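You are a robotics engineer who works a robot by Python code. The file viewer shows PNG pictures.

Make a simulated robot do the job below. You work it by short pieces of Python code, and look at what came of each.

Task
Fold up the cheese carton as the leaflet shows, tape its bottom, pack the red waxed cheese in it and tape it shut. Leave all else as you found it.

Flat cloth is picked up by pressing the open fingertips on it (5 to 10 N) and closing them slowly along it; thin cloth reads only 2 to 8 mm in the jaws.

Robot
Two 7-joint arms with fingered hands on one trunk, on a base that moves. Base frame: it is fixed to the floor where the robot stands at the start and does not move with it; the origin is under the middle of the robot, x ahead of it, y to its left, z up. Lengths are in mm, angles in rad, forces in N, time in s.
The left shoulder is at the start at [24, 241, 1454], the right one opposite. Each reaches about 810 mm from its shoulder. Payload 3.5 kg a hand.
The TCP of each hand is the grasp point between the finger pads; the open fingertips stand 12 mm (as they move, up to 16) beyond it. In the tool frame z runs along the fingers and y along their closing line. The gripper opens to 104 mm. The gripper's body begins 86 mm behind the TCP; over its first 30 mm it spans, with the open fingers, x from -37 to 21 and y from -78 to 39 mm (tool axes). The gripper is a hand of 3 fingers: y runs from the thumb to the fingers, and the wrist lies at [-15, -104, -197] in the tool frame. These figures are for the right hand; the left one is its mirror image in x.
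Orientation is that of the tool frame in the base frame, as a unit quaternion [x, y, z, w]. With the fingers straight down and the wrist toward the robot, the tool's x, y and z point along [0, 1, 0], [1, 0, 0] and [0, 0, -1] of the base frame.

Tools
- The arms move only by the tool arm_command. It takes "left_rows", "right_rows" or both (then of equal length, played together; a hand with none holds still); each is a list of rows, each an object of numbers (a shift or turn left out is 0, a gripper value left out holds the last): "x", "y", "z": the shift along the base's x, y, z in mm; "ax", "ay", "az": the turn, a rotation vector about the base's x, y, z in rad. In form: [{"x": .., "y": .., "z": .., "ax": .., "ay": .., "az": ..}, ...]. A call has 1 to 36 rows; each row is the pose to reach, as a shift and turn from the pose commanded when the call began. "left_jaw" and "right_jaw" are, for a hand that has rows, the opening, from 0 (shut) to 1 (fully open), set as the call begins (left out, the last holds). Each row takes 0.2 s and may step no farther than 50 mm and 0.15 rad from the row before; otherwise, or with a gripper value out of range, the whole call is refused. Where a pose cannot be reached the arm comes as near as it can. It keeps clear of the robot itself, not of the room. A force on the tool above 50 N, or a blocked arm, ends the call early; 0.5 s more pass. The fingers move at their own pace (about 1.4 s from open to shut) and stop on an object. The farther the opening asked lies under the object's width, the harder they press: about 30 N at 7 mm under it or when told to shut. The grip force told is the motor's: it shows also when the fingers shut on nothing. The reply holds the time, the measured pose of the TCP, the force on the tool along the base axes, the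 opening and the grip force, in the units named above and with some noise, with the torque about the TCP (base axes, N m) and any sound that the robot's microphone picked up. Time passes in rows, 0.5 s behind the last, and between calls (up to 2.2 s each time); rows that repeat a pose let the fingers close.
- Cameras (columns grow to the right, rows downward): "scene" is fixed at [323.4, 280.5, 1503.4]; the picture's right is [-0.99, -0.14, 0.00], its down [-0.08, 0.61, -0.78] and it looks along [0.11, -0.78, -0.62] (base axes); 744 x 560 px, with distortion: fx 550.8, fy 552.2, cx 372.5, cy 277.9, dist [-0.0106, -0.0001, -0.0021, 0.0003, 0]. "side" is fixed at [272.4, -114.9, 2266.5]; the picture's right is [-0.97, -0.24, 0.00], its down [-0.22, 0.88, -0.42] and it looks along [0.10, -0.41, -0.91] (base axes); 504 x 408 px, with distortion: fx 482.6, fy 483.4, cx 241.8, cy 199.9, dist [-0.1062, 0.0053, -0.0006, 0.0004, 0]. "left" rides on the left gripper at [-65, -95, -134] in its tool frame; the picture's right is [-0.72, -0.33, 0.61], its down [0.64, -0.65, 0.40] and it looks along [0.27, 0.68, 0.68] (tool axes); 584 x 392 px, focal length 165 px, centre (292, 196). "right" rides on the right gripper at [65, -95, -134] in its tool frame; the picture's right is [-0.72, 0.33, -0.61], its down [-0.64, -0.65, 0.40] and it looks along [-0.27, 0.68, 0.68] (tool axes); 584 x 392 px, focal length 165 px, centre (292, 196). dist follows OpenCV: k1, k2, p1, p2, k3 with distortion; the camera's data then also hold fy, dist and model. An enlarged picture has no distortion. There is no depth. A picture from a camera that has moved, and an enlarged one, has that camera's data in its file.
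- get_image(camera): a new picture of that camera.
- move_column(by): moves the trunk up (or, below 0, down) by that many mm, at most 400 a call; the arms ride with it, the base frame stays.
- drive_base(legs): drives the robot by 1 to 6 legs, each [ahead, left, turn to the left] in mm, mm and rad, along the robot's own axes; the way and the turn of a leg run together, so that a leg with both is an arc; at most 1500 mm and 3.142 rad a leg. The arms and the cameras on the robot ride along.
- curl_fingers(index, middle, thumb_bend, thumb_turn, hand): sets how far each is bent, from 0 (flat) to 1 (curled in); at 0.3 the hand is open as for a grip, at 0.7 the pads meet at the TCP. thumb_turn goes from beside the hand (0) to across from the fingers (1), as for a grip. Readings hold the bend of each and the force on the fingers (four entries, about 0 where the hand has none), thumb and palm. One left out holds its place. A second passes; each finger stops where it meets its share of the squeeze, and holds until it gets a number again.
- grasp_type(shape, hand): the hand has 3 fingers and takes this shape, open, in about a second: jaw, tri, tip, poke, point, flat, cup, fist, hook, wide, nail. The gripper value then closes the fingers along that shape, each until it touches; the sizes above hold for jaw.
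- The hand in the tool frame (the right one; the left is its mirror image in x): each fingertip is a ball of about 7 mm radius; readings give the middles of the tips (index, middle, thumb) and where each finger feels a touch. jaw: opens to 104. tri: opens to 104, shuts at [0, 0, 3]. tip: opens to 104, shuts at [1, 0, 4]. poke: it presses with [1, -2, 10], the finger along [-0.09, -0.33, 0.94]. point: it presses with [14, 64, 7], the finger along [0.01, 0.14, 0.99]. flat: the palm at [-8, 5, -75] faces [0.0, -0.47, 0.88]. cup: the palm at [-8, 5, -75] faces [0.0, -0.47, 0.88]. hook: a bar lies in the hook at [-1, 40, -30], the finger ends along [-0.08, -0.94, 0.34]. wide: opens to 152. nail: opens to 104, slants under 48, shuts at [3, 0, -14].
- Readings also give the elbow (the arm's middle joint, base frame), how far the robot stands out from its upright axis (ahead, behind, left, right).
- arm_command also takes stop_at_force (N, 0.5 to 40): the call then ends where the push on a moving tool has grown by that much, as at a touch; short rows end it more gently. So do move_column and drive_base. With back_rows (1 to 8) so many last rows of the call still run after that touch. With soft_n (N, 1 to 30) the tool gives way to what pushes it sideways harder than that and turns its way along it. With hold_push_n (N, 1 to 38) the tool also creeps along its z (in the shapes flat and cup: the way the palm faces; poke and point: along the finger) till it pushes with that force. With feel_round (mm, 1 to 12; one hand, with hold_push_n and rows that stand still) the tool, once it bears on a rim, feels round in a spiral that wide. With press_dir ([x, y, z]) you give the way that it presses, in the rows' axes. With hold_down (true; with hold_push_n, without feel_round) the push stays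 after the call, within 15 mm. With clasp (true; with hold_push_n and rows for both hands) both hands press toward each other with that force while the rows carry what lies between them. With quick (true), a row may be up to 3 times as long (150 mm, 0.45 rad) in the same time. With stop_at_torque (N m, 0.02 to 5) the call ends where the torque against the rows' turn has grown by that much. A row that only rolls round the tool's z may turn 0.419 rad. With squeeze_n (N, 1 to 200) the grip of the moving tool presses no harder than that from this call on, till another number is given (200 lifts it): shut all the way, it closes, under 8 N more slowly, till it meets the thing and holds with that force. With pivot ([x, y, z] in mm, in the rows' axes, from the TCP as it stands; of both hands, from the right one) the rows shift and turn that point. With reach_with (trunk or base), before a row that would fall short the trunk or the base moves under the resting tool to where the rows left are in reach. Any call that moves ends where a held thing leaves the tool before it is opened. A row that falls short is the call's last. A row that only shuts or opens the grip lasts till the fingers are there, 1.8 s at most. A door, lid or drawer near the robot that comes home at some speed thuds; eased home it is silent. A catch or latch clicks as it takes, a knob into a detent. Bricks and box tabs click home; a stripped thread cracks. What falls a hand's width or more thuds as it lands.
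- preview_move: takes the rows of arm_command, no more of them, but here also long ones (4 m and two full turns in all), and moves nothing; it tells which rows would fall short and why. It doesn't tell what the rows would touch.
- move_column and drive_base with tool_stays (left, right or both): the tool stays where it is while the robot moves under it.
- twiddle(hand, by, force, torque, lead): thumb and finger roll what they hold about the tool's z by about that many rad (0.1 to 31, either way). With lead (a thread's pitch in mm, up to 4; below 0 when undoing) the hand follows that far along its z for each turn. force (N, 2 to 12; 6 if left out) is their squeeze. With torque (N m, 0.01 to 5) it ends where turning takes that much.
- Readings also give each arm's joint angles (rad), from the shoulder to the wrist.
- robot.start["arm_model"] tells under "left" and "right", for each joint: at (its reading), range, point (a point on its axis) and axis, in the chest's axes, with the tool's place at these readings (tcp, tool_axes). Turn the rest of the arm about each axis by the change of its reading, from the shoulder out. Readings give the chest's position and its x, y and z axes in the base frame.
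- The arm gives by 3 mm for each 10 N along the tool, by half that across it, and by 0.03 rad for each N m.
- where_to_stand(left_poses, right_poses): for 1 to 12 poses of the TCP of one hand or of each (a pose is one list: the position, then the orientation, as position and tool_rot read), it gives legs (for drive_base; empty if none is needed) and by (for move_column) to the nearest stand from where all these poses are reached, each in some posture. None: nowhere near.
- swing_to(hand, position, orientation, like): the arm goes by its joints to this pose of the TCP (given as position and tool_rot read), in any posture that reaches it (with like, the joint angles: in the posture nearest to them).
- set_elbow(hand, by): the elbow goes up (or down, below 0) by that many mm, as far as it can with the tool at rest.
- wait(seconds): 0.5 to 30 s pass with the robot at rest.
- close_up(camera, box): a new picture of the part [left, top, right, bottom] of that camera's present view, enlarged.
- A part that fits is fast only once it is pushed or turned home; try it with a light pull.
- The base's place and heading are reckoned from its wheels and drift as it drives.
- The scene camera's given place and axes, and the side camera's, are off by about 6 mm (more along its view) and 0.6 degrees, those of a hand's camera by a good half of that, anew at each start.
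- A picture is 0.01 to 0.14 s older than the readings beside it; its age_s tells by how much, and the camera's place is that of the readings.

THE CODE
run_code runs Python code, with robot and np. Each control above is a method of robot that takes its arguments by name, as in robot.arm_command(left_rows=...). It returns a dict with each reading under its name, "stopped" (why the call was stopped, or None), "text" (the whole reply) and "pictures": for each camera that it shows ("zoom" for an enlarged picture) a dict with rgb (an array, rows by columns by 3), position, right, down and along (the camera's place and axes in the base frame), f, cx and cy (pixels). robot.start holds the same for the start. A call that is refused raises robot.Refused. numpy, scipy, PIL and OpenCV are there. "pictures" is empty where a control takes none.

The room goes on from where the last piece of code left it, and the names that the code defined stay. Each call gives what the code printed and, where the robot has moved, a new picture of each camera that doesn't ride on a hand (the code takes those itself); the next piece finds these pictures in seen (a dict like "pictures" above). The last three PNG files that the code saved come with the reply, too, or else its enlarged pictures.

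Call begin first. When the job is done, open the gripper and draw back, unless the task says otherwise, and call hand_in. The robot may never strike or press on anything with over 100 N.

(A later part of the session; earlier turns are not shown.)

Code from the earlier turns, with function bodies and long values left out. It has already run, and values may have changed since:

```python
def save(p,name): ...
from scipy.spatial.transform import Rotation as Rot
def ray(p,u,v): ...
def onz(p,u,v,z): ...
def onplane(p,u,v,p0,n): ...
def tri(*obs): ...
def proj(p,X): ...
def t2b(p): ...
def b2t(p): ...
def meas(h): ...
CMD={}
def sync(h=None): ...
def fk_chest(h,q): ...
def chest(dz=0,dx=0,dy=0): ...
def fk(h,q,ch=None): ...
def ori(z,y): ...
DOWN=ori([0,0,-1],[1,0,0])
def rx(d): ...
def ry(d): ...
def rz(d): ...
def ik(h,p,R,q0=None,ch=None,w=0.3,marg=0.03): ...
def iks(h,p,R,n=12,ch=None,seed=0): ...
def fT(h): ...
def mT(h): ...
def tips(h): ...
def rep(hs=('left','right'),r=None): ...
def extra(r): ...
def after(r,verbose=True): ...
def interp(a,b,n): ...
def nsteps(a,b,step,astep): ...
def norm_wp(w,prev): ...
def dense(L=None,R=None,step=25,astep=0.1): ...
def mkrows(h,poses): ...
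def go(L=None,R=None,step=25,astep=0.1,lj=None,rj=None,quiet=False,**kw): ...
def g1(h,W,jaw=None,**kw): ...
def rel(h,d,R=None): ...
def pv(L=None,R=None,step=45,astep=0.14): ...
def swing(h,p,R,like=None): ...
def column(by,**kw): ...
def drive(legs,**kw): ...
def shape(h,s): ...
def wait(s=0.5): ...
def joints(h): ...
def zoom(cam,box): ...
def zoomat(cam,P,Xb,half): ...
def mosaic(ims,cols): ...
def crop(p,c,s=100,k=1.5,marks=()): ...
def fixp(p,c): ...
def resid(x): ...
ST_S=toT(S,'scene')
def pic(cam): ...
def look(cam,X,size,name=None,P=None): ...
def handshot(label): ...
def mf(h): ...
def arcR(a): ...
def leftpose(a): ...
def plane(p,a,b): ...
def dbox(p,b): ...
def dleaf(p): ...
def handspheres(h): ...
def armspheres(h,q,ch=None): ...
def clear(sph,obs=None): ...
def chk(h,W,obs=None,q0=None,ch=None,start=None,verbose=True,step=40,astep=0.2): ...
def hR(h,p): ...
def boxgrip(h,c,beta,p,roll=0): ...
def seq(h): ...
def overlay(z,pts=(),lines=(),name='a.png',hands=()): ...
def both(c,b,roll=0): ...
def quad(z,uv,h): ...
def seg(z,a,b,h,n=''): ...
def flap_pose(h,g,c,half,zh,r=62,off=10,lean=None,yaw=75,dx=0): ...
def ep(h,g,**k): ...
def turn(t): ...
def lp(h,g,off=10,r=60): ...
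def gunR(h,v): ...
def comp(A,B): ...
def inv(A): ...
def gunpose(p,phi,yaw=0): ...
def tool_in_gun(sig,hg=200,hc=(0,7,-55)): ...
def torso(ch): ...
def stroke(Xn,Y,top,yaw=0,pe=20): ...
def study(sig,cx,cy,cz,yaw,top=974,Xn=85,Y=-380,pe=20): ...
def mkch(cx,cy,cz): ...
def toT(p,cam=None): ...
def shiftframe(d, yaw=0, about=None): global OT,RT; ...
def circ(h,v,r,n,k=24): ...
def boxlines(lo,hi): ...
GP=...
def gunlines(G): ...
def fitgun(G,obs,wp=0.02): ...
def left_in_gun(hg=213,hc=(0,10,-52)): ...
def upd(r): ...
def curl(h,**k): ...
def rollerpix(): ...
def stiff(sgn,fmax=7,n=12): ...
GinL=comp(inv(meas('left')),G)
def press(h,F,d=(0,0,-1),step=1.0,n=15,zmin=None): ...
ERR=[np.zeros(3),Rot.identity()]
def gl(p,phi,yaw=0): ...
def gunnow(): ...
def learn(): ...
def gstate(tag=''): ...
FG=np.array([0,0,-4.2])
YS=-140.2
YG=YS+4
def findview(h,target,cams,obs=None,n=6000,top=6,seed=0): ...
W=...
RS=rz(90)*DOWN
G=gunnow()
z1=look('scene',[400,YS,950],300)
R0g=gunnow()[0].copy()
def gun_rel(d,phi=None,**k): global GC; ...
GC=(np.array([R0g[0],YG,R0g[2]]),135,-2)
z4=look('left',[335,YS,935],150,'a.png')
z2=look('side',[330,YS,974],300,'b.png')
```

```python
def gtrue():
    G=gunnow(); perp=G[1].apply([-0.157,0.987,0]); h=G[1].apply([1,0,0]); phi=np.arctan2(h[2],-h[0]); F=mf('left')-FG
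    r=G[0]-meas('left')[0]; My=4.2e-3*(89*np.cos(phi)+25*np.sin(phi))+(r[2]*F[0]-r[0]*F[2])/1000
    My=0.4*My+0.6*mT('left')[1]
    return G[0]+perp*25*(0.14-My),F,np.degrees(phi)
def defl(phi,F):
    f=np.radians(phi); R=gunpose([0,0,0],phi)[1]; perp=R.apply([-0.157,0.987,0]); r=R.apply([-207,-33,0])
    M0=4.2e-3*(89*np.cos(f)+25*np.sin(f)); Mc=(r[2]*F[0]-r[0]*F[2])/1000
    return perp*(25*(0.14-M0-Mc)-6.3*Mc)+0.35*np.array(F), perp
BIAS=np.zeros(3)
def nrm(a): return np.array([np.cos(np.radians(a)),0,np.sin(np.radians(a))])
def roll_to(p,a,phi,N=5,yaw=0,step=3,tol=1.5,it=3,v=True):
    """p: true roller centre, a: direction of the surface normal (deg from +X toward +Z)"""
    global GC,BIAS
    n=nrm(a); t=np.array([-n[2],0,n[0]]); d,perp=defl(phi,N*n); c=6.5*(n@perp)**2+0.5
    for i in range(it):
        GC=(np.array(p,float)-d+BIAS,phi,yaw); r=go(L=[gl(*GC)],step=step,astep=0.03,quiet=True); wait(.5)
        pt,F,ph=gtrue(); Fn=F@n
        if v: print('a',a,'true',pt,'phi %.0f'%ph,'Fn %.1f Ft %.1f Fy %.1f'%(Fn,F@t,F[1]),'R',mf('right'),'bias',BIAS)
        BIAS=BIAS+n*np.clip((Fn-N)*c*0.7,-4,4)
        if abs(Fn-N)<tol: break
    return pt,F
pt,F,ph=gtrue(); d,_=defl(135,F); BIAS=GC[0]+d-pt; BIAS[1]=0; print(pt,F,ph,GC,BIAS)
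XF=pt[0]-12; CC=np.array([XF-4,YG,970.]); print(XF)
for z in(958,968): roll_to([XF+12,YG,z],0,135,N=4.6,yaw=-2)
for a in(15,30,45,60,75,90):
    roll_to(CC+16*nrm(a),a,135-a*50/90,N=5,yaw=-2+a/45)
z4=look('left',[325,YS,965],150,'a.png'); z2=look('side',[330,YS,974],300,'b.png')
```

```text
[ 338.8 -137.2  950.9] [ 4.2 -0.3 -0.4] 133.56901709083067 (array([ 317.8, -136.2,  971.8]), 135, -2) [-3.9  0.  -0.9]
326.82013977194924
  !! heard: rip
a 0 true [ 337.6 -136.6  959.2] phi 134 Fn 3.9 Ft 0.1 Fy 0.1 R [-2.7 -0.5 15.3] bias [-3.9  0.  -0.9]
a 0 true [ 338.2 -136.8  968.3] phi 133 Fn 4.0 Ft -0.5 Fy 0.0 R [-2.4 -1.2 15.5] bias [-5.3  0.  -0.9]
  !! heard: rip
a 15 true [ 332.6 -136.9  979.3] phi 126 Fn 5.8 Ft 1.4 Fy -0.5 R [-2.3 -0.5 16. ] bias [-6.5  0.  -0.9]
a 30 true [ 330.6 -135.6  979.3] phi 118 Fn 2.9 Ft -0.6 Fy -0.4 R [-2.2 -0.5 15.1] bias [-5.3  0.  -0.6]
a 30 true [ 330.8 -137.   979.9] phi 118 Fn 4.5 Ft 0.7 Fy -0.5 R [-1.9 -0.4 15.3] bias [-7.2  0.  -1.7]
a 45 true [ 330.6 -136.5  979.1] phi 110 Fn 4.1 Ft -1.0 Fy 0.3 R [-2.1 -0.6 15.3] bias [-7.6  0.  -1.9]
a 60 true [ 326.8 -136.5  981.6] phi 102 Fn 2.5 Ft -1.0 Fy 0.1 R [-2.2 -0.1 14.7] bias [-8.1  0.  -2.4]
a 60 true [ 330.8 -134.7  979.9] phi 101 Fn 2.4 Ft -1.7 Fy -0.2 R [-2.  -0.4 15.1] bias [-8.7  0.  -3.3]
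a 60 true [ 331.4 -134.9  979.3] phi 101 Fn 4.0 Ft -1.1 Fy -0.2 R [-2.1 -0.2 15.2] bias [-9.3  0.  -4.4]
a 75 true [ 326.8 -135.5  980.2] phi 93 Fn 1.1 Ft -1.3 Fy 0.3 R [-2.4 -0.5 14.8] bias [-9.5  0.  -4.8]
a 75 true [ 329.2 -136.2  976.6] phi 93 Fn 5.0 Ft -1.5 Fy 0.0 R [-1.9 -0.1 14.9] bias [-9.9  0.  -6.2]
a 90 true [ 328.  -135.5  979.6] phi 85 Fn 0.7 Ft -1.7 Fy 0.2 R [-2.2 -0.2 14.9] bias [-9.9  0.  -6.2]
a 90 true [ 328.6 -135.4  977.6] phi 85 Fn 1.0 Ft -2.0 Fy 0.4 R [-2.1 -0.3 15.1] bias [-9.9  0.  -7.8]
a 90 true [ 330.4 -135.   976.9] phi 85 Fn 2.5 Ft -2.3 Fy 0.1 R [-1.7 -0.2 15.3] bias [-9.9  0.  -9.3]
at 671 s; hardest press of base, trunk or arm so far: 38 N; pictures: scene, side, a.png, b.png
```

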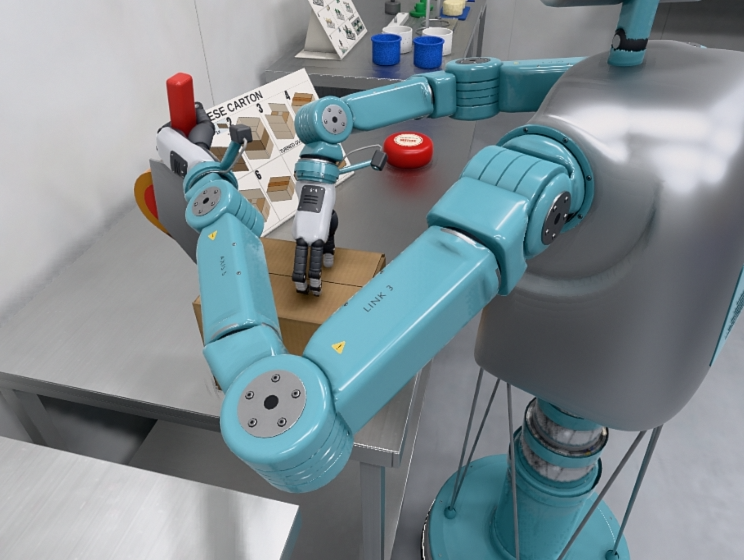

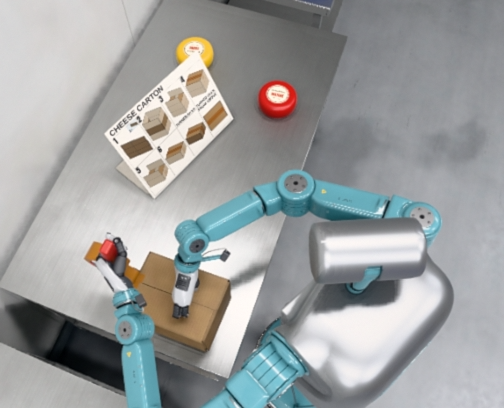

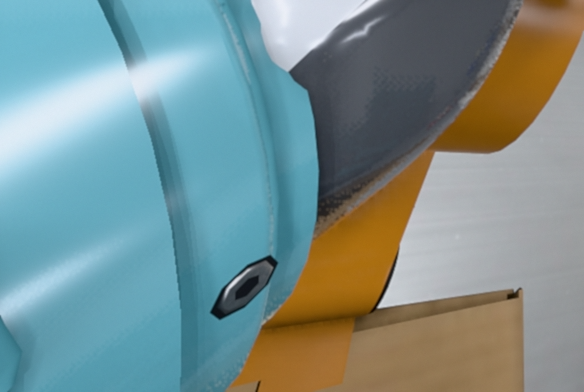

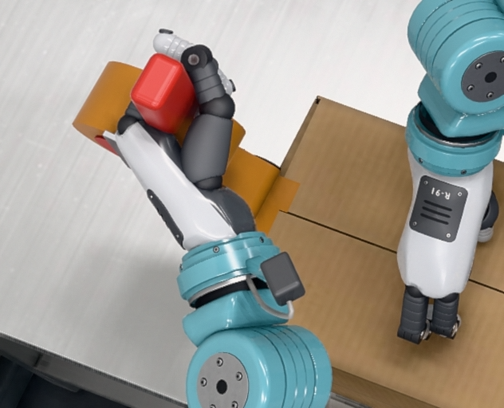

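```python
BIAS=np.array([-5,0,-3.])
roll_to([322,YG,986],90,88,N=5,it=1)
roll_to([314,YG,986],90,88,N=5,it=4)
for x in(302,290,278): roll_to([x,YG,986],90,88,N=5.5,it=3)
joints('left')
z4=look('left',[300,YS,975],150,'a.png'); z2=look('side',[300,YS,974],300,'b.png'); look('right',[300,YS,990],200,'c.png')
```

```text
a 90 true [ 325.3 -134.8  982.7] phi 88 Fn 0.4 Ft -0.2 Fy -0.0 R [-1.8 -0.4 14.7] bias [-5.  0. -3.]
a 90 true [ 330.4 -137.4  977.7] phi 87 Fn 1.3 Ft -2.2 Fy 0.2 R [-2.2 -0.3 15.1] bias [-5.   0.  -4.9]
a 90 true [ 329.5 -135.5  978. ] phi 87 Fn 3.1 Ft -2.0 Fy -0.1 R [-1.8 -0.4 15.3] bias [-5.   0.  -6.5]
a 90 true [ 331.9 -136.6  977.6] phi 87 Fn 3.3 Ft -2.6 Fy -0.2 R [-1.4 -0.3 14.9] bias [-5.   0.  -7.3]
a 90 true [ 332.5 -135.8  977. ] phi 87 Fn 3.1 Ft -2.7 Fy 0.2 R [-2.1 -0.3 14.9] bias [-5.  0. -8.]
a 90 true [ 332.6 -135.5  973.6] phi 86 Fn 3.0 Ft -3.9 Fy 0.2 R [-2.1 -0.3 14.8] bias [-5.   0.  -8.8]
a 90 true [ 332.7 -135.6  973.2] phi 86 Fn 4.0 Ft -4.3 Fy 0.2 R [-2.4 -0.3 15.2] bias [-5.   0.  -9.8]
  !! heard: rip
a 90 true [ 332.6 -135.   973. ] phi 86 Fn 3.9 Ft -5.9 Fy 0.1 R [-2.1 -0.3 15.3] bias [ -5.    0.  -10.5]
a 90 true [ 332.5 -135.7  970.5] phi 85 Fn 4.1 Ft -6.0 Fy -0.2 R [-2.1  0.2 15.3] bias [ -5.    0.  -11.1]
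a 90 true [ 330.7 -133.1  971.4] phi 85 Fn 4.7 Ft -7.3 Fy -0.1 R [-2.5 -0.5 15.6] bias [ -5.    0.  -11.7]
left [-0.07, 1.22, 0.17, 2.27, 0.22, -0.24, 2.5] margin [1.08, 1.35, 2.4, 0.24, 2.64, 1.76, 0.51] elbow [  42.3  233.9 1112.6]
at 685 s; hardest press of base, trunk or arm so far: 38 N; pictures: scene, side, a.png, b.png, c.png
```

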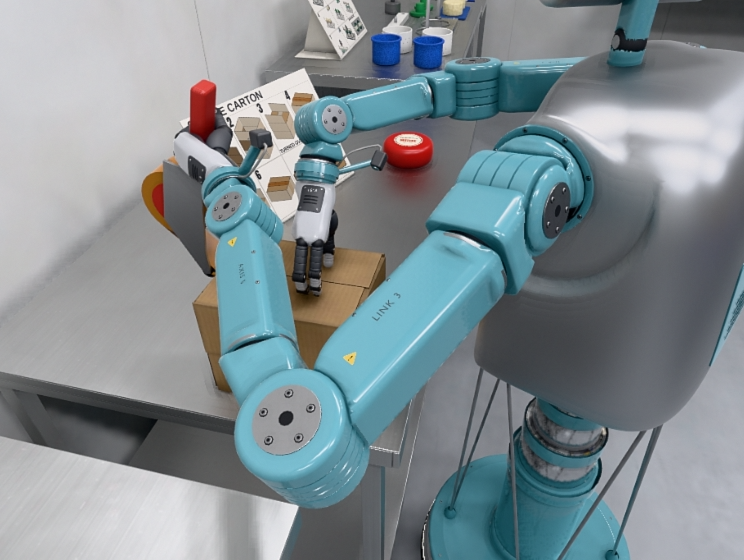

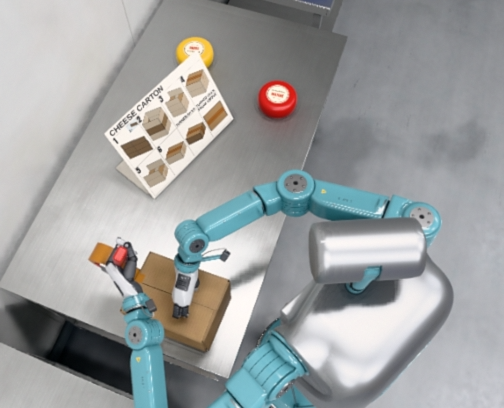

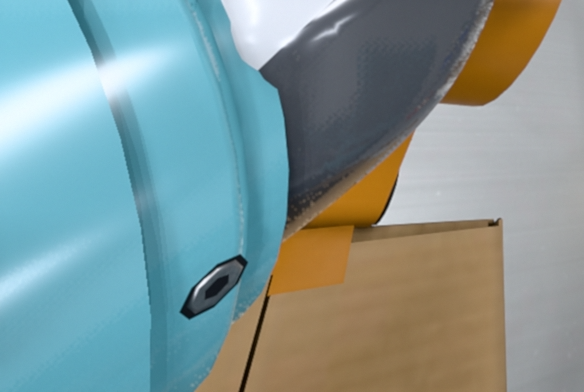

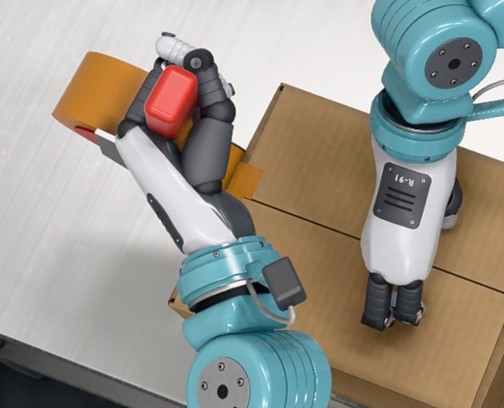

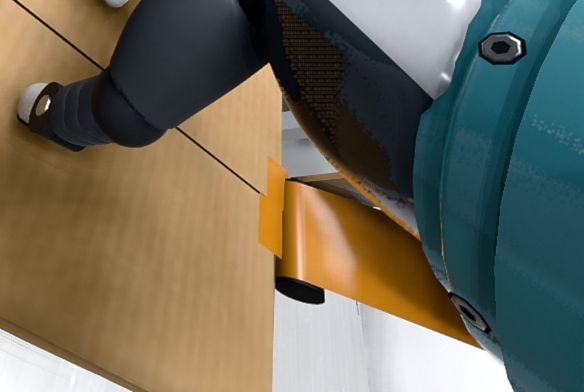

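```python
def show(tag=''):
    wait(.5); pt,F,ph=gtrue(); print(tag,'cmd',GC[0],'true',pt,'phi %.0f'%ph,'F',F,'R',mf('right')); return pt,F
for i in range(3): gun_rel([13,0,1],step=3); show()
for i in range(6):
    gun_rel([0,0,2.5],step=2); pt,F=show()
z4=look('right',[320,YS,985],120,'a.png')
```

```text
!! heard: rip
 cmd [ 289.9 -136.2  972.9] true [ 325.5 -135.7  970. ] phi 86 F [ 5.  -0.2  2.5] R [-2.5 -0.3 15.2]
 cmd [ 302.9 -136.2  973.9] true [ 325.8 -136.4  971.5] phi 87 F [ 3.4 -0.5  1.3] R [-2.3 -0.6 14.8]
 cmd [ 315.9 -136.2  974.9] true [ 325.8 -137.2  975.7] phi 88 F [0.8 0.2 0.3] R [-1.9 -0.3 14.7]
 cmd [ 315.9 -136.2  977.4] true [ 326.2 -135.8  977.4] phi 88 F [ 1.2 -0.2  1.1] R [-1.7 -0.2 14.9]
 cmd [ 315.9 -136.2  979.9] true [ 323.  -136.9  979.8] phi 88 F [ 0.3 -0.   0.6] R [-1.9  0.2 14.7]
 cmd [ 315.9 -136.2  982.4] true [ 321.5 -137.4  984.1] phi 88 F [0.4 0.4 0.5] R [-1.8 -0.3 14.9]
 cmd [ 315.9 -136.2  984.9] true [ 320.4 -137.6  985.6] phi 88 F [ 0.1 -0.  -0.2] R [-2.2 -0.6 15.1]
 cmd [ 315.9 -136.2  987.4] true [ 318.5 -137.9  989. ] phi 88 F [-0.4  0.2  0.4] R [-1.6 -0.1 14.9]
 cmd [ 315.9 -136.2  989.9] true [ 318.7 -135.6  989.2] phi 88 F [-0.1 -0.1 -0.1] R [-1.7 -0.3 14.7]
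at 698 s; hardest press of base, trunk or arm so far: 38 N; pictures: scene, side, a.png
```

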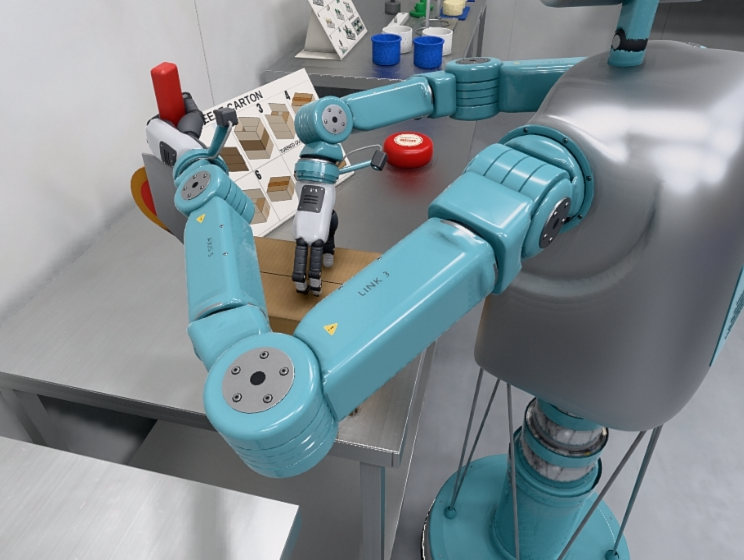

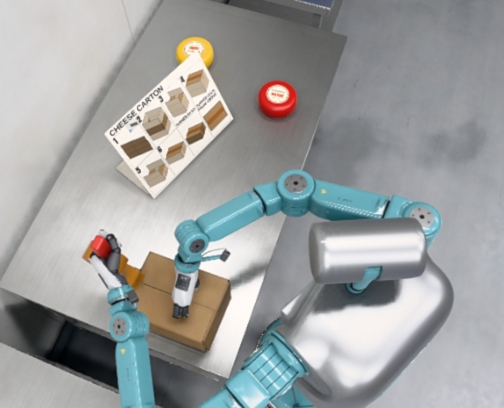

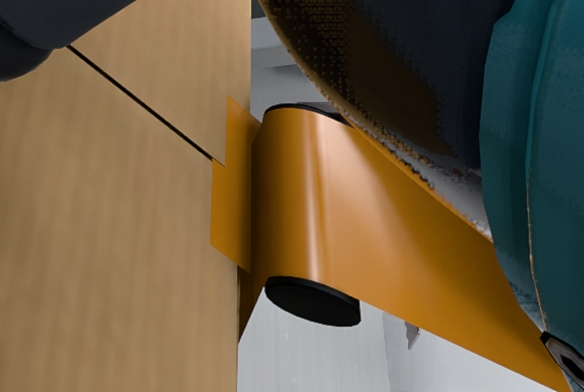

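```python
G=gunnow(); z3=look('right',[330,YS,990],120); z2=look('side',[340,YS,1050],260); overlay(z2,lines=gunlines(G),name='a.png'); z4=look('left',[330,YS,1000],170); overlay(z4,lines=gunlines(G),name='b.png'); overlay(z3,lines=gunlines(G)+[[[322,-140,974],[200,-140,974]],[[323,-233.5,974],[330,-48.7,974]]],name='c.png')
```

```text
at 698 s; hardest press of base, trunk or arm so far: 38 N; pictures: a.png, b.png, c.png
```

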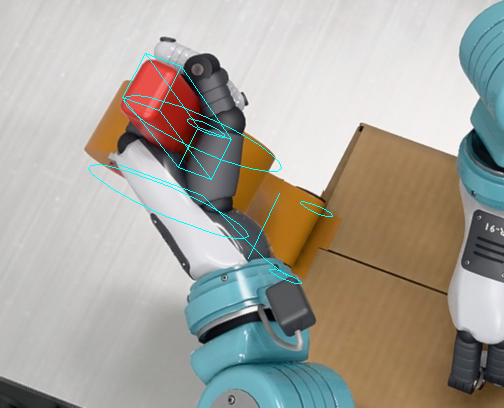

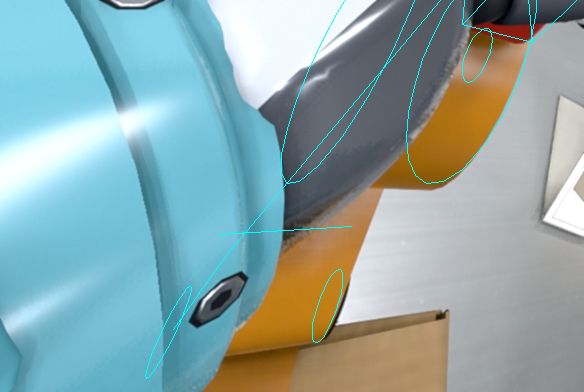

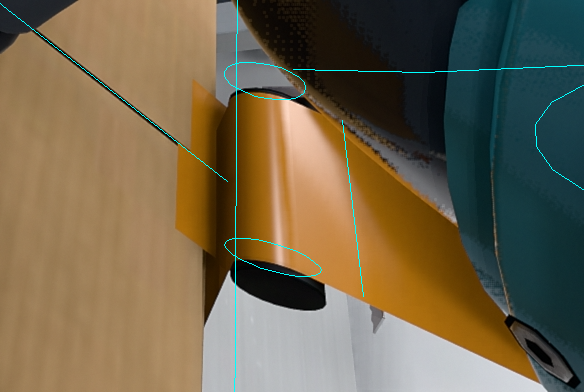

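```python
print('far right corner',onz(z2,361,123,972),'seam',onz(z2,322,250,974),onz(z2,447,294,974),'tape right edge',onz(z2,340,217,974), onz(z3,177,228,974),onz(z3,177,143,974),onz(z3,192,80,974))
Gn=fitgun(G,[(z3,'roller',(278,286)),(z3,'roller2',(268,106)),(z3,'blade',(377,330)),(z2,'roller',(307,196)),(z2,'hend',(150,86)),(z2,'plate2',(110,156)),(z4,'roller',(334,306))])
print(Gn[0],Gn[1].as_matrix().round(2).tolist())
zd=look('side',[208,-140,974],300); overlay(zd,lines=gunlines(Gn),name='a.png')
```

```text
far right corner [ 321.3 -232.4  972. ] seam [ 307.8 -138.5  974. ] [ 214.1 -139.5  974. ] tape right edge [ 305.9 -164.1  974. ] [ 297.3 -162.7  974. ] [ 295.7 -140.3  974. ] [ 302.2 -117.5  974. ]
fit shift [ 6.1 -4.2 -1.8] rot [-1.6 -0.8 -4.9] res [-0.3 -1.6  1.3  0.4 -1.7 -0.6  5.1  4.5 -1.4  0.1  2.6  0.1  2.4 -6. ]
[ 324.9 -139.8  987.4] [[-0.05, 1.0, 0.09], [0.03, -0.08, 1.0], [1.0, 0.05, -0.03]]
at 698 s; hardest press of base, trunk or arm so far: 38 N; pictures: a.png
```

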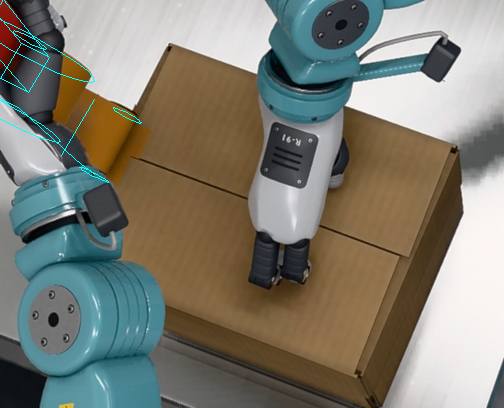

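```python
def nudge_gun(d):
    global GinL
    G=gunnow(); g=G[0]+G[1].apply([207,33,0]); r=G[0]-g; w=np.cross(r,d)/(r@r); R=Rot.from_rotvec(w)
    GinL=comp(inv(meas('left')),(g+R.apply(r)+r*(r@d)/(r@r),R*G[1]))
dd=onz(z2,307,196,G[0][2])-(G[0]+G[1].apply(GP['roller'])); print(dd); dd[2]=0; nudge_gun(dd)
P=quad(zd,[(170,43),(458,146),(361,377)],972); seg(zd,(409,258),(135,158),974,'seam')
learn(); G=gunnow(); print(G[0],G[1].as_matrix().round(2).tolist())
YG=-139.3; GC=(np.array([321,YG,989.]),88,0); go(L=[gl(*GC)],step=2,quiet=True); show()
def top_to(x,phi=None,N=5.5,step=3,it=4,tol=1.3):
    gun_rel([x-GC[0][0],0,0],phi=phi,step=step,astep=0.03)
    for i in range(it):
        pt,F=show()
        if abs(F[2]-N)<tol: break
        gun_rel([0,0,np.clip((F[2]-N)*0.45,-2,2)],step=1.5)
    return pt,F
top_to(317,it=7)
for x in(308,295,280,262):
    pt,F=top_to(x)
    if F[0]>3: break
joints('left'); z2=look('side',[280,YS,974],300,'a.png'); look('right',[300,YS,985],160,'b.png')
```

```text
[10.4 -6.4 -0. ]
[[321.0, -232.9], [79.0, -231.8], [85.3, -47.7]] centre [ 161.8 -170.8  972. ]
 sides [(242.0, 179.8), (184.3, 88.0), (299.7, -38.2)]
seam [  83.3 -139.1] [ 307.3 -139.2] mid [ 195.3 -139.2] len 224.0 ang -0.0
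ERR [-0.7  1.9 -2.5] [-0.   0.1 -0.2]
[ 329.3 -142.   989.5] [[-0.09, 1.0, -0.0], [0.03, 0.0, 1.0], [1.0, 0.09, -0.03]]
 cmd [ 321.  -139.3  989. ] true [ 322.5 -140.9  990.6] phi 88 F [-0.2  0.1  0.1] R [-1.7 -0.1 15. ]
 cmd [ 317.  -139.3  989. ] true [ 318.5 -141.5  990.3] phi 88 F [-0.1 -0.3  0.2] R [-1.7 -0.5 15.1]
 cmd [ 317.  -139.3  987. ] true [ 317.7 -141.1  990.6] phi 88 F [-0.1 -0.   0.1] R [-2.1  0.1 14.7]
 cmd [ 317.  -139.3  985. ] true [ 317.  -140.7  985.3] phi 88 F [-0.1 -0.5  1.2] R [-1.1 -0.2 15.1]
  !! heard: rip
 cmd [ 317.  -139.3  983.1] true [ 315.7 -138.8  985.6] phi 88 F [ 0.2 -0.4  6.6] R [-0.9  0.1 14.7]
 cmd [ 308.  -139.3  983.1] true [ 309.8 -137.8  985.8] phi 88 F [ 1.  -0.2  6.5] R [-1.2 -0.3 14.7]
  !! heard: rip
 cmd [ 295.  -139.3  983.1] true [ 294.9 -138.4  986. ] phi 88 F [0.7 0.1 6.9] R [-1.1 -0.1 14.4]
 cmd [ 295.  -139.3  983.7] true [ 294.6 -139.   986. ] phi 88 F [0.2 0.6 4.5] R [-1.4 -0.3 14.8]
  !! heard: rip
 cmd [ 280.  -139.3  983.7] true [ 282.3 -138.4  985.3] phi 88 F [ 0.7 -0.2  4.5] R [-1.4 -0.2 14.5]
  !! heard: rip
 cmd [ 262.  -139.3  983.7] true [ 261.9 -139.2  987. ] phi 88 F [ 0.3 -0.2  5.6] R [-1.6  0.1 14.5]
left [-0.15, 1.3, 0.28, 2.38, 0.35, -0.38, 2.53] margin [1.0, 1.27, 2.29, 0.14, 2.52, 1.63, 0.47] elbow [  46.9  241.2 1134.9]
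at 713 s; hardest press of base, trunk or arm so far: 38 N; pictures: scene, side, a.png, b.png
```

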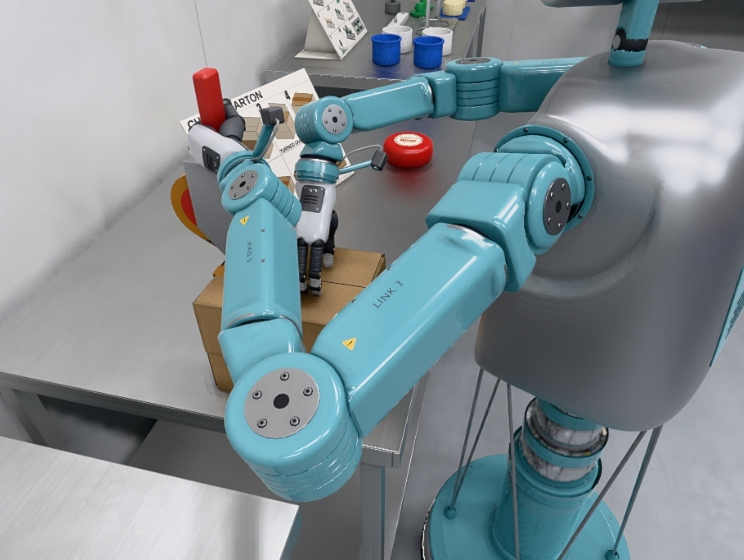

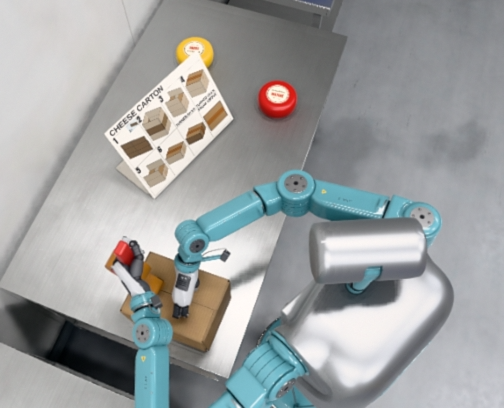

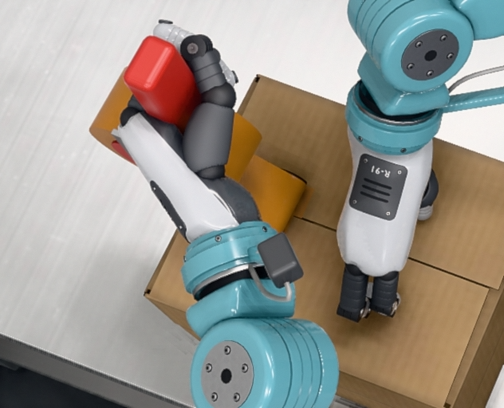

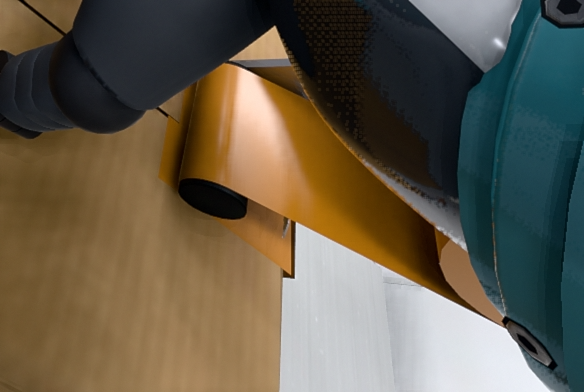

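```python
gun_rel([0,0,1.2],step=1); show()
def resync_gun():
    global GC
    sync(); G=comp((CMD['left'][0]+ERR[0],ERR[1]*CMD['left'][1]),GinL); GC=(np.array([G[0][0],GC[0][1],G[0][2]]),GC[1],GC[2])
r=drive([[0,0,0.5]],tool_stays='both'); resync_gun(); show()
r=column(50,tool_stays='both'); resync_gun(); show(); joints('left'); joints('right'); print(gunnow()[0])
z2=look('side',[240,YS,974],330); overlay(z2,lines=gunlines(gunnow()),hands=['right'],name='a.png')
```

```text
cmd [ 262.  -139.3  984.9] true [ 262.3 -140.   986.9] phi 88 F [ 0.5 -0.   3.6] R [-1.4 -0.7 14.6]
chest [-223.9 -196.3 1217.7] [63.2, -379.7, -0.089]
 cmd [ 261.7 -139.3  984.2] true [ 262.2 -142.   985. ] phi 88 F [-0.3 -0.3  2.1] R [-0.6  0.4  6.8]
chest [-235.  -195.5 1264.8]
 cmd [ 262.9 -139.3  982.2] true [ 264.4 -141.7  984.7] phi 88 F [ 0.6 -0.   3. ] R [0.2 0.3 3.2]
left [1.06, 0.65, -1.06, 1.83, 0.68, -0.25, 1.97] margin [1.91, 1.06, 1.51, 0.69, 2.18, 1.75, 1.03] elbow [  -0.8  207.9 1128.6]
right [1.5, 0.33, -1.63, 1.62, 1.63, -0.84, -0.35] margin [1.47, 0.73, 0.93, 0.9, 1.23, 1.16, 2.65] elbow [  78.9 -502.4 1213.7]
[ 264.  -141.7  984.7]
at 721 s; hardest press of base, trunk or arm so far: 38 N; pictures: scene, side, a.png
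```

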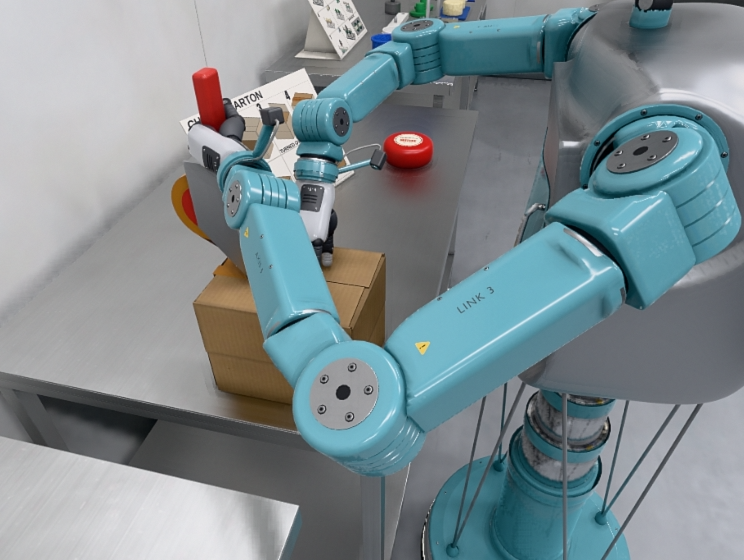

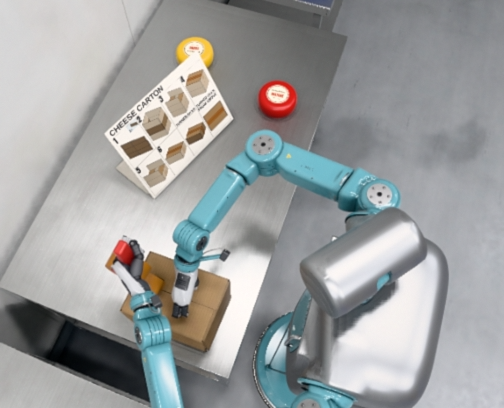

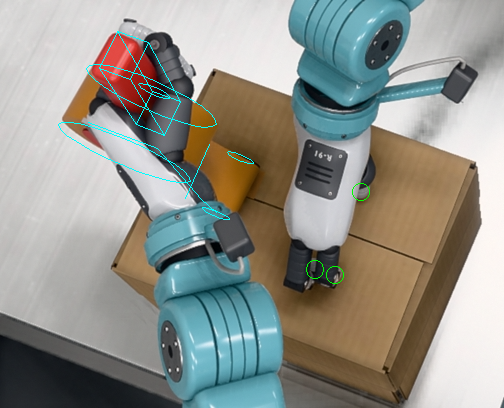

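```python
press('right',10)
for x in(258,242,226): top_to(x)
go(R=[rel('right',[0,0,25])],step=4,quiet=True); show(); 
if np.linalg.norm(meas('right')[0]-CMD['right'][0])>6 or meas('right')[0][2]<1000: sync('right'); go(R=[rel('right',[0,0,20])],step=4,quiet=True)
look('right',[150,YS,975],260,'a.png')
RH=rx(42)*DOWN
tp=RH.apply(np.array([[6,58.8,3.3],[-10.9,59.2,3.8],[-0.5,-58.8,2.5]])); print(tp)
RH=ry(-np.degrees(np.arctan2((tp[2][2]-9)-(tp[1][2]-7),118)))*RH; print(RH.apply(np.array([[6,58.8,3.3],[-10.9,59.2,3.8],[-0.5,-58.8,2.5]])))
W=[([150,-215,1040],rx(15)*rz(70)*DOWN),([190,-215,1020],RH),([200,-204,998],RH)]
chk('right',W,{'box':([78,-234,779],[330,-46,975]),'gun':([205,-170,975],[350,-110,1290])}); pv(R=W)
```

```text
press right [ 159.4 -138.5  985.8] [-0.8  0.3 11.8] [[153.4, -103.6, 981.9], [170.5, -103.1, 983.4], [159.8, -175.4, 982.2]] [0.0, 1.5, 0.0, 0.0, 10.2, 0.1]
 cmd [ 258.  -139.3  982.2] true [ 260.7 -140.4  985.5] phi 88 F [ 0.7 -0.3  1.5] R [-0.2  0.2 11.8]
 cmd [ 258.  -139.3  980.4] true [ 260.1 -139.7  985.7] phi 88 F [ 0.8 -0.5  3.7] R [-0.3  0.3 11.7]
 cmd [ 258.  -139.3  979.6] true [ 260.9 -138.8  984.7] phi 88 F [ 0.8 -0.2  7.3] R [-0.2 -0.2 10.5]
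 cmd [ 258.  -139.3  980.4] true [ 261.  -138.8  984.7] phi 88 F [ 0.7 -0.6  7.2] R [-0.8  0.6 11.5]
  !! heard: rip
 cmd [ 242.  -139.3  981.2] true [ 245.1 -138.5  984.5] phi 87 F [ 0.3 -0.1  3.3] R [-0.2  0.4 11.8]
 cmd [ 242.  -139.3  980.2] true [ 243.1 -140.5  985.3] phi 88 F [ 0.7 -0.1  5.9] R [ 0.8 -0.2 10. ]
 cmd [ 226.  -139.3  980.2] true [ 227.4 -138.4  985. ] phi 88 F [0.7 0.1 7.1] R [ 0.5  0.4 12. ]
 cmd [ 226.  -139.3  980.9] true [ 227.1 -138.9  985.2] phi 88 F [ 0.6 -0.2  6.1] R [-0.3  0.3 10.6]
 cmd [ 226.  -139.3  980.9] true [ 226.7 -139.   985.3] phi 88 F [0.4 0.2 4.7] R [-0.2 -0.4 -0.5]
[[ 58.8   6.7   1.6]
 [ 59.2  -5.6 -10.1]
 [-58.8   1.3  -2.2]]
[[ 58.6   6.7   4.5]
 [ 59.6  -5.6  -7.1]
 [-58.6   1.3  -5.1]]
r [ 150. -215. 1040.] err 0.0 marg 0.48 j4 [(18, 'palm', 'gun'), (20, 'knuck', 'gun')] elb [  21. -624. 1219.]
r [ 190. -215. 1020.] err 0.0 marg 0.34 j4 [(34, 'knuck', 'gun'), (74, 'palm', 'gun')] elb [ -25. -614. 1106.]
r [ 200. -204.  998.] err 0.0 marg 0.43 j4 [(65, 'knuck', 'box'), (65, 'knuck', 'gun')] elb [ -23. -601. 1095.]
PV 15 every row is in reach
right fingertips at the last pose, as now bent (base frame): [[561.0, -428.0, 1000.0], [560.0, -440.0, 988.0], [489.0, -426.0, 994.0]]
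at 738 s; hardest press of base, trunk or arm so far: 38 N; pictures: scene, side, a.png
```

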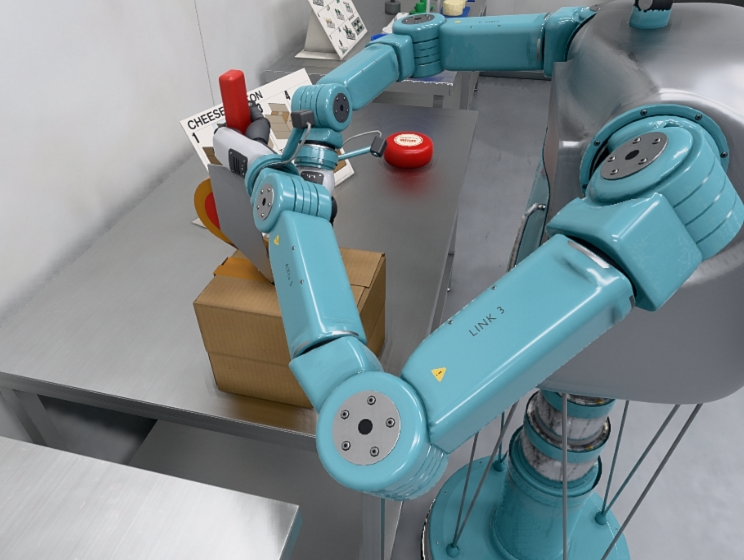

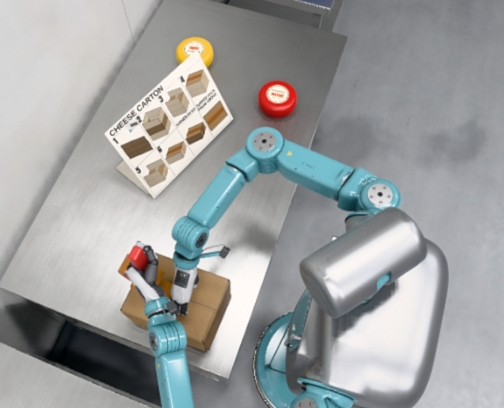

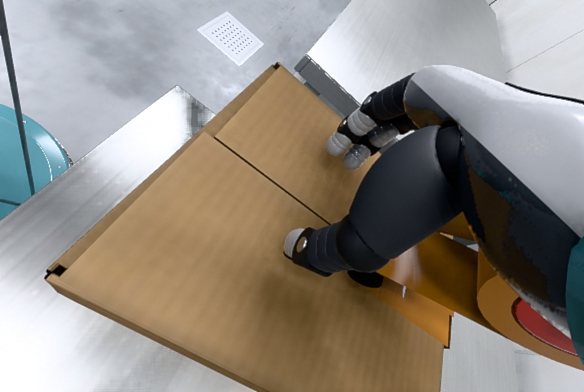

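```python
W=[([150,-250,1030],rx(10)*rz(85)*DOWN),([185,-250,1025],RH)]
go(R=W,step=12,quiet=True); go(R=[([195,-204,1003],RH)]+[None]*3,rj=1.0,step=8,quiet=True)
gun_rel([0,0,1.0],step=1)
r=drive([[-115,0,0]],tool_stays='both'); resync_gun(); show()
go(R=[[195,-204,993]],step=3,quiet=True); press('right',12); show(); joints('left'); joints('right')
W2=[gl([150,YG,984],80),gl([95,YG,984],50),gl([66,YG,970],28),gl([66,YG,900],28),gl([66,YG,900],55)]
chk('left',W2); pv(L=W2)
z2=look('side',[200,YS,974],330); overlay(z2,lines=gunlines(gunnow()),hands=['right'],name='a.png'); look('right',[150,YS,975],300,'b.png')
```

```text
!! heard: rip
chest [-347.4 -197.9 1267.2] [-52.3, -370.0, -0.085]
 cmd [ 226.6 -139.3  982.2] true [ 225.1 -137.2  985.1] phi 88 F [-0.5 -0.   2. ] R [-0.1 -0.1  0.1]
press right [ 195.  -203.6  987.1] [-2.4  0.2 12.6] [[252.8, -197.1, 994.0], [254.3, -209.3, 980.9], [138.6, -201.8, 982.4]] [0.1, 9.0, 0.1, 0.0, 3.3, 0.0]
 cmd [ 226.6 -139.3  982.2] true [ 229.8 -138.   986.4] phi 88 F [ 0.1 -0.2  0. ] R [-1.9  0.2 12.7]
left [1.42, 0.57, -1.48, 1.42, 0.96, 0.07, 1.96] margin [1.55, 0.97, 1.08, 1.09, 1.91, 1.94, 1.04] elbow [ -67.   186.4 1204.3]
right [1.08, 0.55, -1.26, 1.61, 0.66, -0.65, 1.44] margin [1.89, 0.95, 1.31, 0.9, 2.2, 1.36, 1.56] elbow [ -90.7 -570.1 1122.4]
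l [ 143.6 -197.6 1195.2] err 0.0 marg 0.59 j4 [(204, 'fore', 'nb'), (210, 'fore', 'nb')] elb [-136.  208. 1101.]
l [ -14.8 -197.6 1163.7] err 0.0 marg 0.25 j4 [(198, 'fore', 'nb'), (202, 'fore', 'nb')] elb [-269.  205. 1015.]
l [-102.1 -197.6 1095.4] err 0.0 marg 0.38 j4 [(198, 'wrist', 'table'), (210, 'wrist', 'nb')] elb [-342.  197. 1003.]
l [-102.1 -197.6 1025.4] err 0.0 marg 0.64 j4 [(144, 'wrist', 'table'), (172, 'w2', 'table')] elb [-347.  179.  994.]
l [ -27.9 -197.6 1088.6] err 0.0 marg 0.38 j4 [(160, 'wrist', 'table'), (187, 'w2', 'table')] elb [-307.  200. 1006.]
PV 16 every row is in reach
left fingertips at the last pose, as now bent (base frame): [[285.0, -369.0, 1085.0], [297.0, -349.0, 1078.0], [304.0, -379.0, 1130.0]]
at 763 s; hardest press of base, trunk or arm so far: 38 N; pictures: scene, side, a.png, b.png
```

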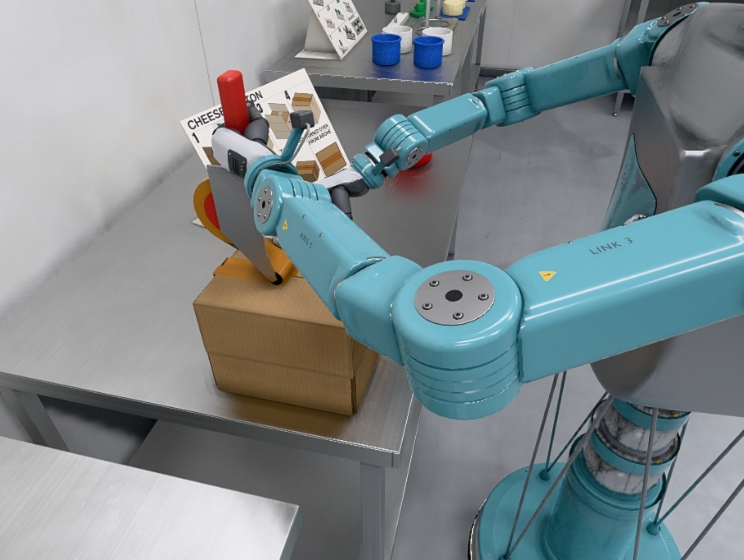

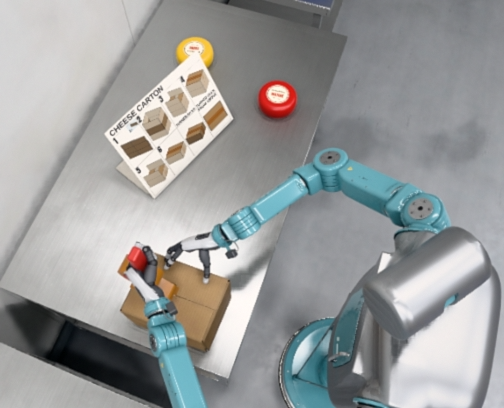

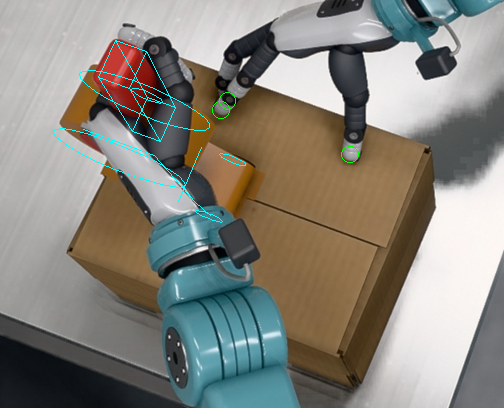

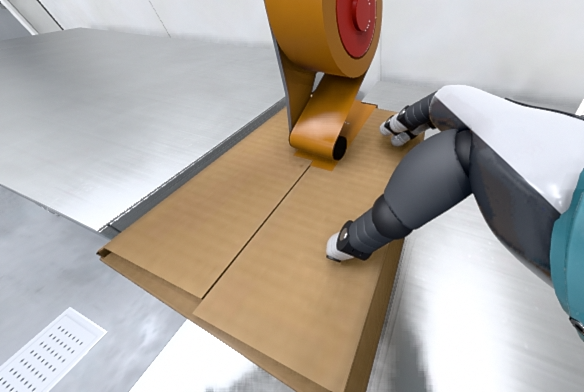

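```python
nudge_gun(np.array([-4.,0,0])); resync_gun(); go(L=[gl(*GC)],quiet=True)
def top_to(x,phi=None,N=5.5,step=3,it=4,tol=1.5,v=False):
    """x: true roller x"""
    global GC
    ph0=GC[1]; ph=ph0 if phi is None else phi; n=np.array([0,0,1.]); d0,_=defl(ph0,N*n); d,perp=defl(ph,N*n); c=6.5*(n@perp)**2+0.45
    GC=(np.array([x-d[0],GC[0][1],GC[0][2]+d0[2]-d[2]]),ph,GC[2]); go(L=[gl(*GC)],step=step,astep=0.02,quiet=True)
    for i in range(it):
        wait(.5); pt,F,p=gtrue()
        if abs(F[2]-N)<tol or F[0]>3: break
        gun_rel([0,0,np.clip((F[2]-N)*c*0.8,-2.5,2.5)],step=1.5)
    print('cmd',GC[0],'true',pt,'phi %.0f'%p,'F',F,'R',mf('right')); return pt,F
top_to(224,it=6)
for x,ph in((208,85),(192,82),(176,79),(160,76),(146,73)):
    pt,F=top_to(x,ph)
    if F[0]>3: break
look('right',[170,YS,975],260,'a.png')
```

```text
!! heard: rip
cmd [ 227.9 -139.3  982. ] true [ 228.4 -140.4  986.2] phi 88 F [ 0.9 -0.5  5.7] R [ 0.1  0.4 13. ]
  !! heard: rip
cmd [ 210.5 -139.3  982.3] true [ 211.8 -138.4  985.3] phi 85 F [ 1.  -0.2  6.8] R [ 0.4  0.4 12.4]
  !! heard: rip
cmd [ 193.1 -139.3  982.5] true [ 194.2 -139.9  986.5] phi 82 F [ 0.3 -0.3  6.2] R [-0.6 -0.2 12.8]
  !! heard: rip
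cmd [ 175.6 -139.3  982.5] true [ 178.3 -139.   985.1] phi 79 F [0.7 0.3 6.1] R [-0.8 -0.3 13. ]
  !! heard: rip
cmd [ 158.2 -139.3  982.3] true [ 165.  -140.5  986.2] phi 76 F [0.6 0.3 5.8] R [-0.   0.1 12.9]
cmd [ 142.8 -139.3  982.1] true [ 151.9 -139.5  987.1] phi 72 F [0.2 0.4 6.3] R [-0.3  0.1 13.1]
at 783 s; hardest press of base, trunk or arm so far: 38 N; pictures: scene, side, a.png
```

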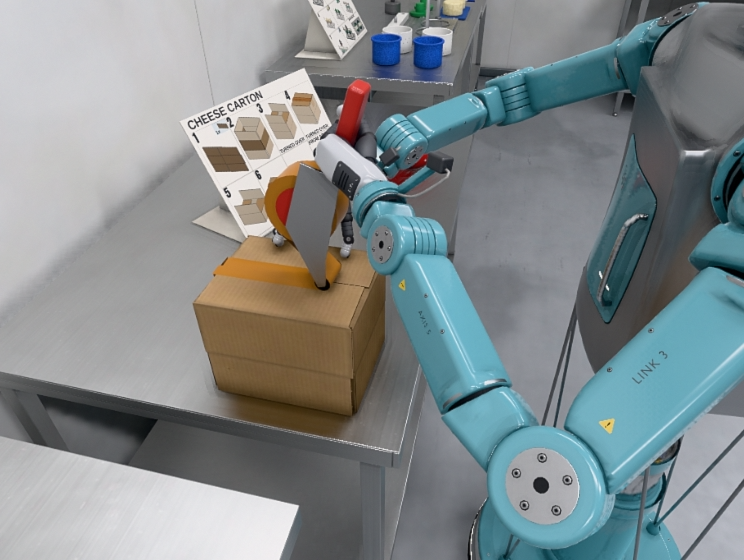

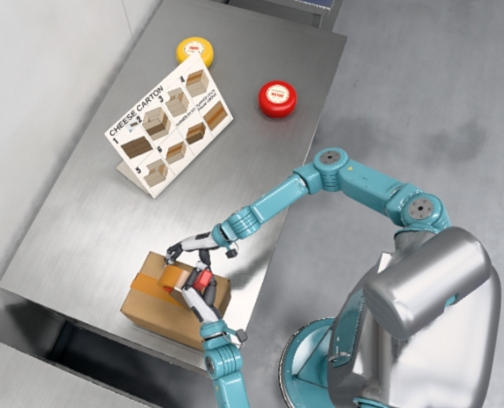

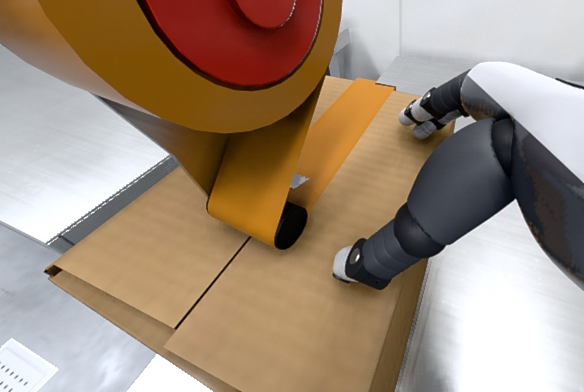

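```python
print('chest front',onplane(ST_S,612,250,[0,-198,0],[0,1,0]),onplane(ST_S,590,300,[0,-300,0],[0,1,0]))
gun_rel([0,0,1.0],step=1)
r=drive([[-50,0,0]],tool_stays='both'); resync_gun(); press('right',12)
pt,F=top_to(144,73,it=6)
for x,ph in((128,72),(112,71),(98,70),(88,70)):
    pt,F=top_to(x,ph,N=5)
    if F[0]>3 or F[0]<-2: break
G=gunnow(); z1=look('scene',[100,YS,985],160); overlay(z1,pts=[pt+[0,25,0]],name='a.png'); z3=look('right',[90,YS,975],160); overlay(z3,pts=[pt+[0,-25,0]],name='b.png')
```

```text
chest front [-250.5 -198.  1056.3] [-267.7 -300.   884.4]
chest [-398.8 -197.1 1266.3] [-104.6, -363.8, -0.08]
press right [ 197.1 -204.1  987.7] [-1.  -1.2 12.2] [[254.9, -197.6, 994.9], [256.7, -209.5, 981.8], [144.1, -201.4, 983.4]] [0.0, 5.6, 0.0, 0.0, 6.6, 0.0]
  !! heard: rip
cmd [ 140.8 -139.3  981.7] true [ 143.2 -140.8  986.2] phi 73 F [-0.4 -0.4  6. ] R [ 0.1 -0.6 11.1]
cmd [ 124.8 -139.3  982.5] true [ 130.  -138.7  986.7] phi 72 F [ 0.4 -0.1  4.5] R [ 0.3 -0.6 11.3]
  !! heard: rip
cmd [ 108.4 -139.3  982.4] true [ 113.7 -139.3  987.4] phi 71 F [ 0.1 -0.1  5.4] R [ 0.6  0.2 12.2]
  !! heard: rip
cmd [  94.  -139.3  982.2] true [ 103.5 -139.3  987. ] phi 70 F [0.5 0.8 5.4] R [ 0.8 -0.4 12.2]
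cmd [  84.  -139.3  982.2] true [  89.4 -138.5  986.8] phi 70 F [0.3 0.  6. ] R [-0.  -0.5 11.7]
at 807 s; hardest press of base, trunk or arm so far: 38 N; pictures: scene, side, a.png, b.png
```

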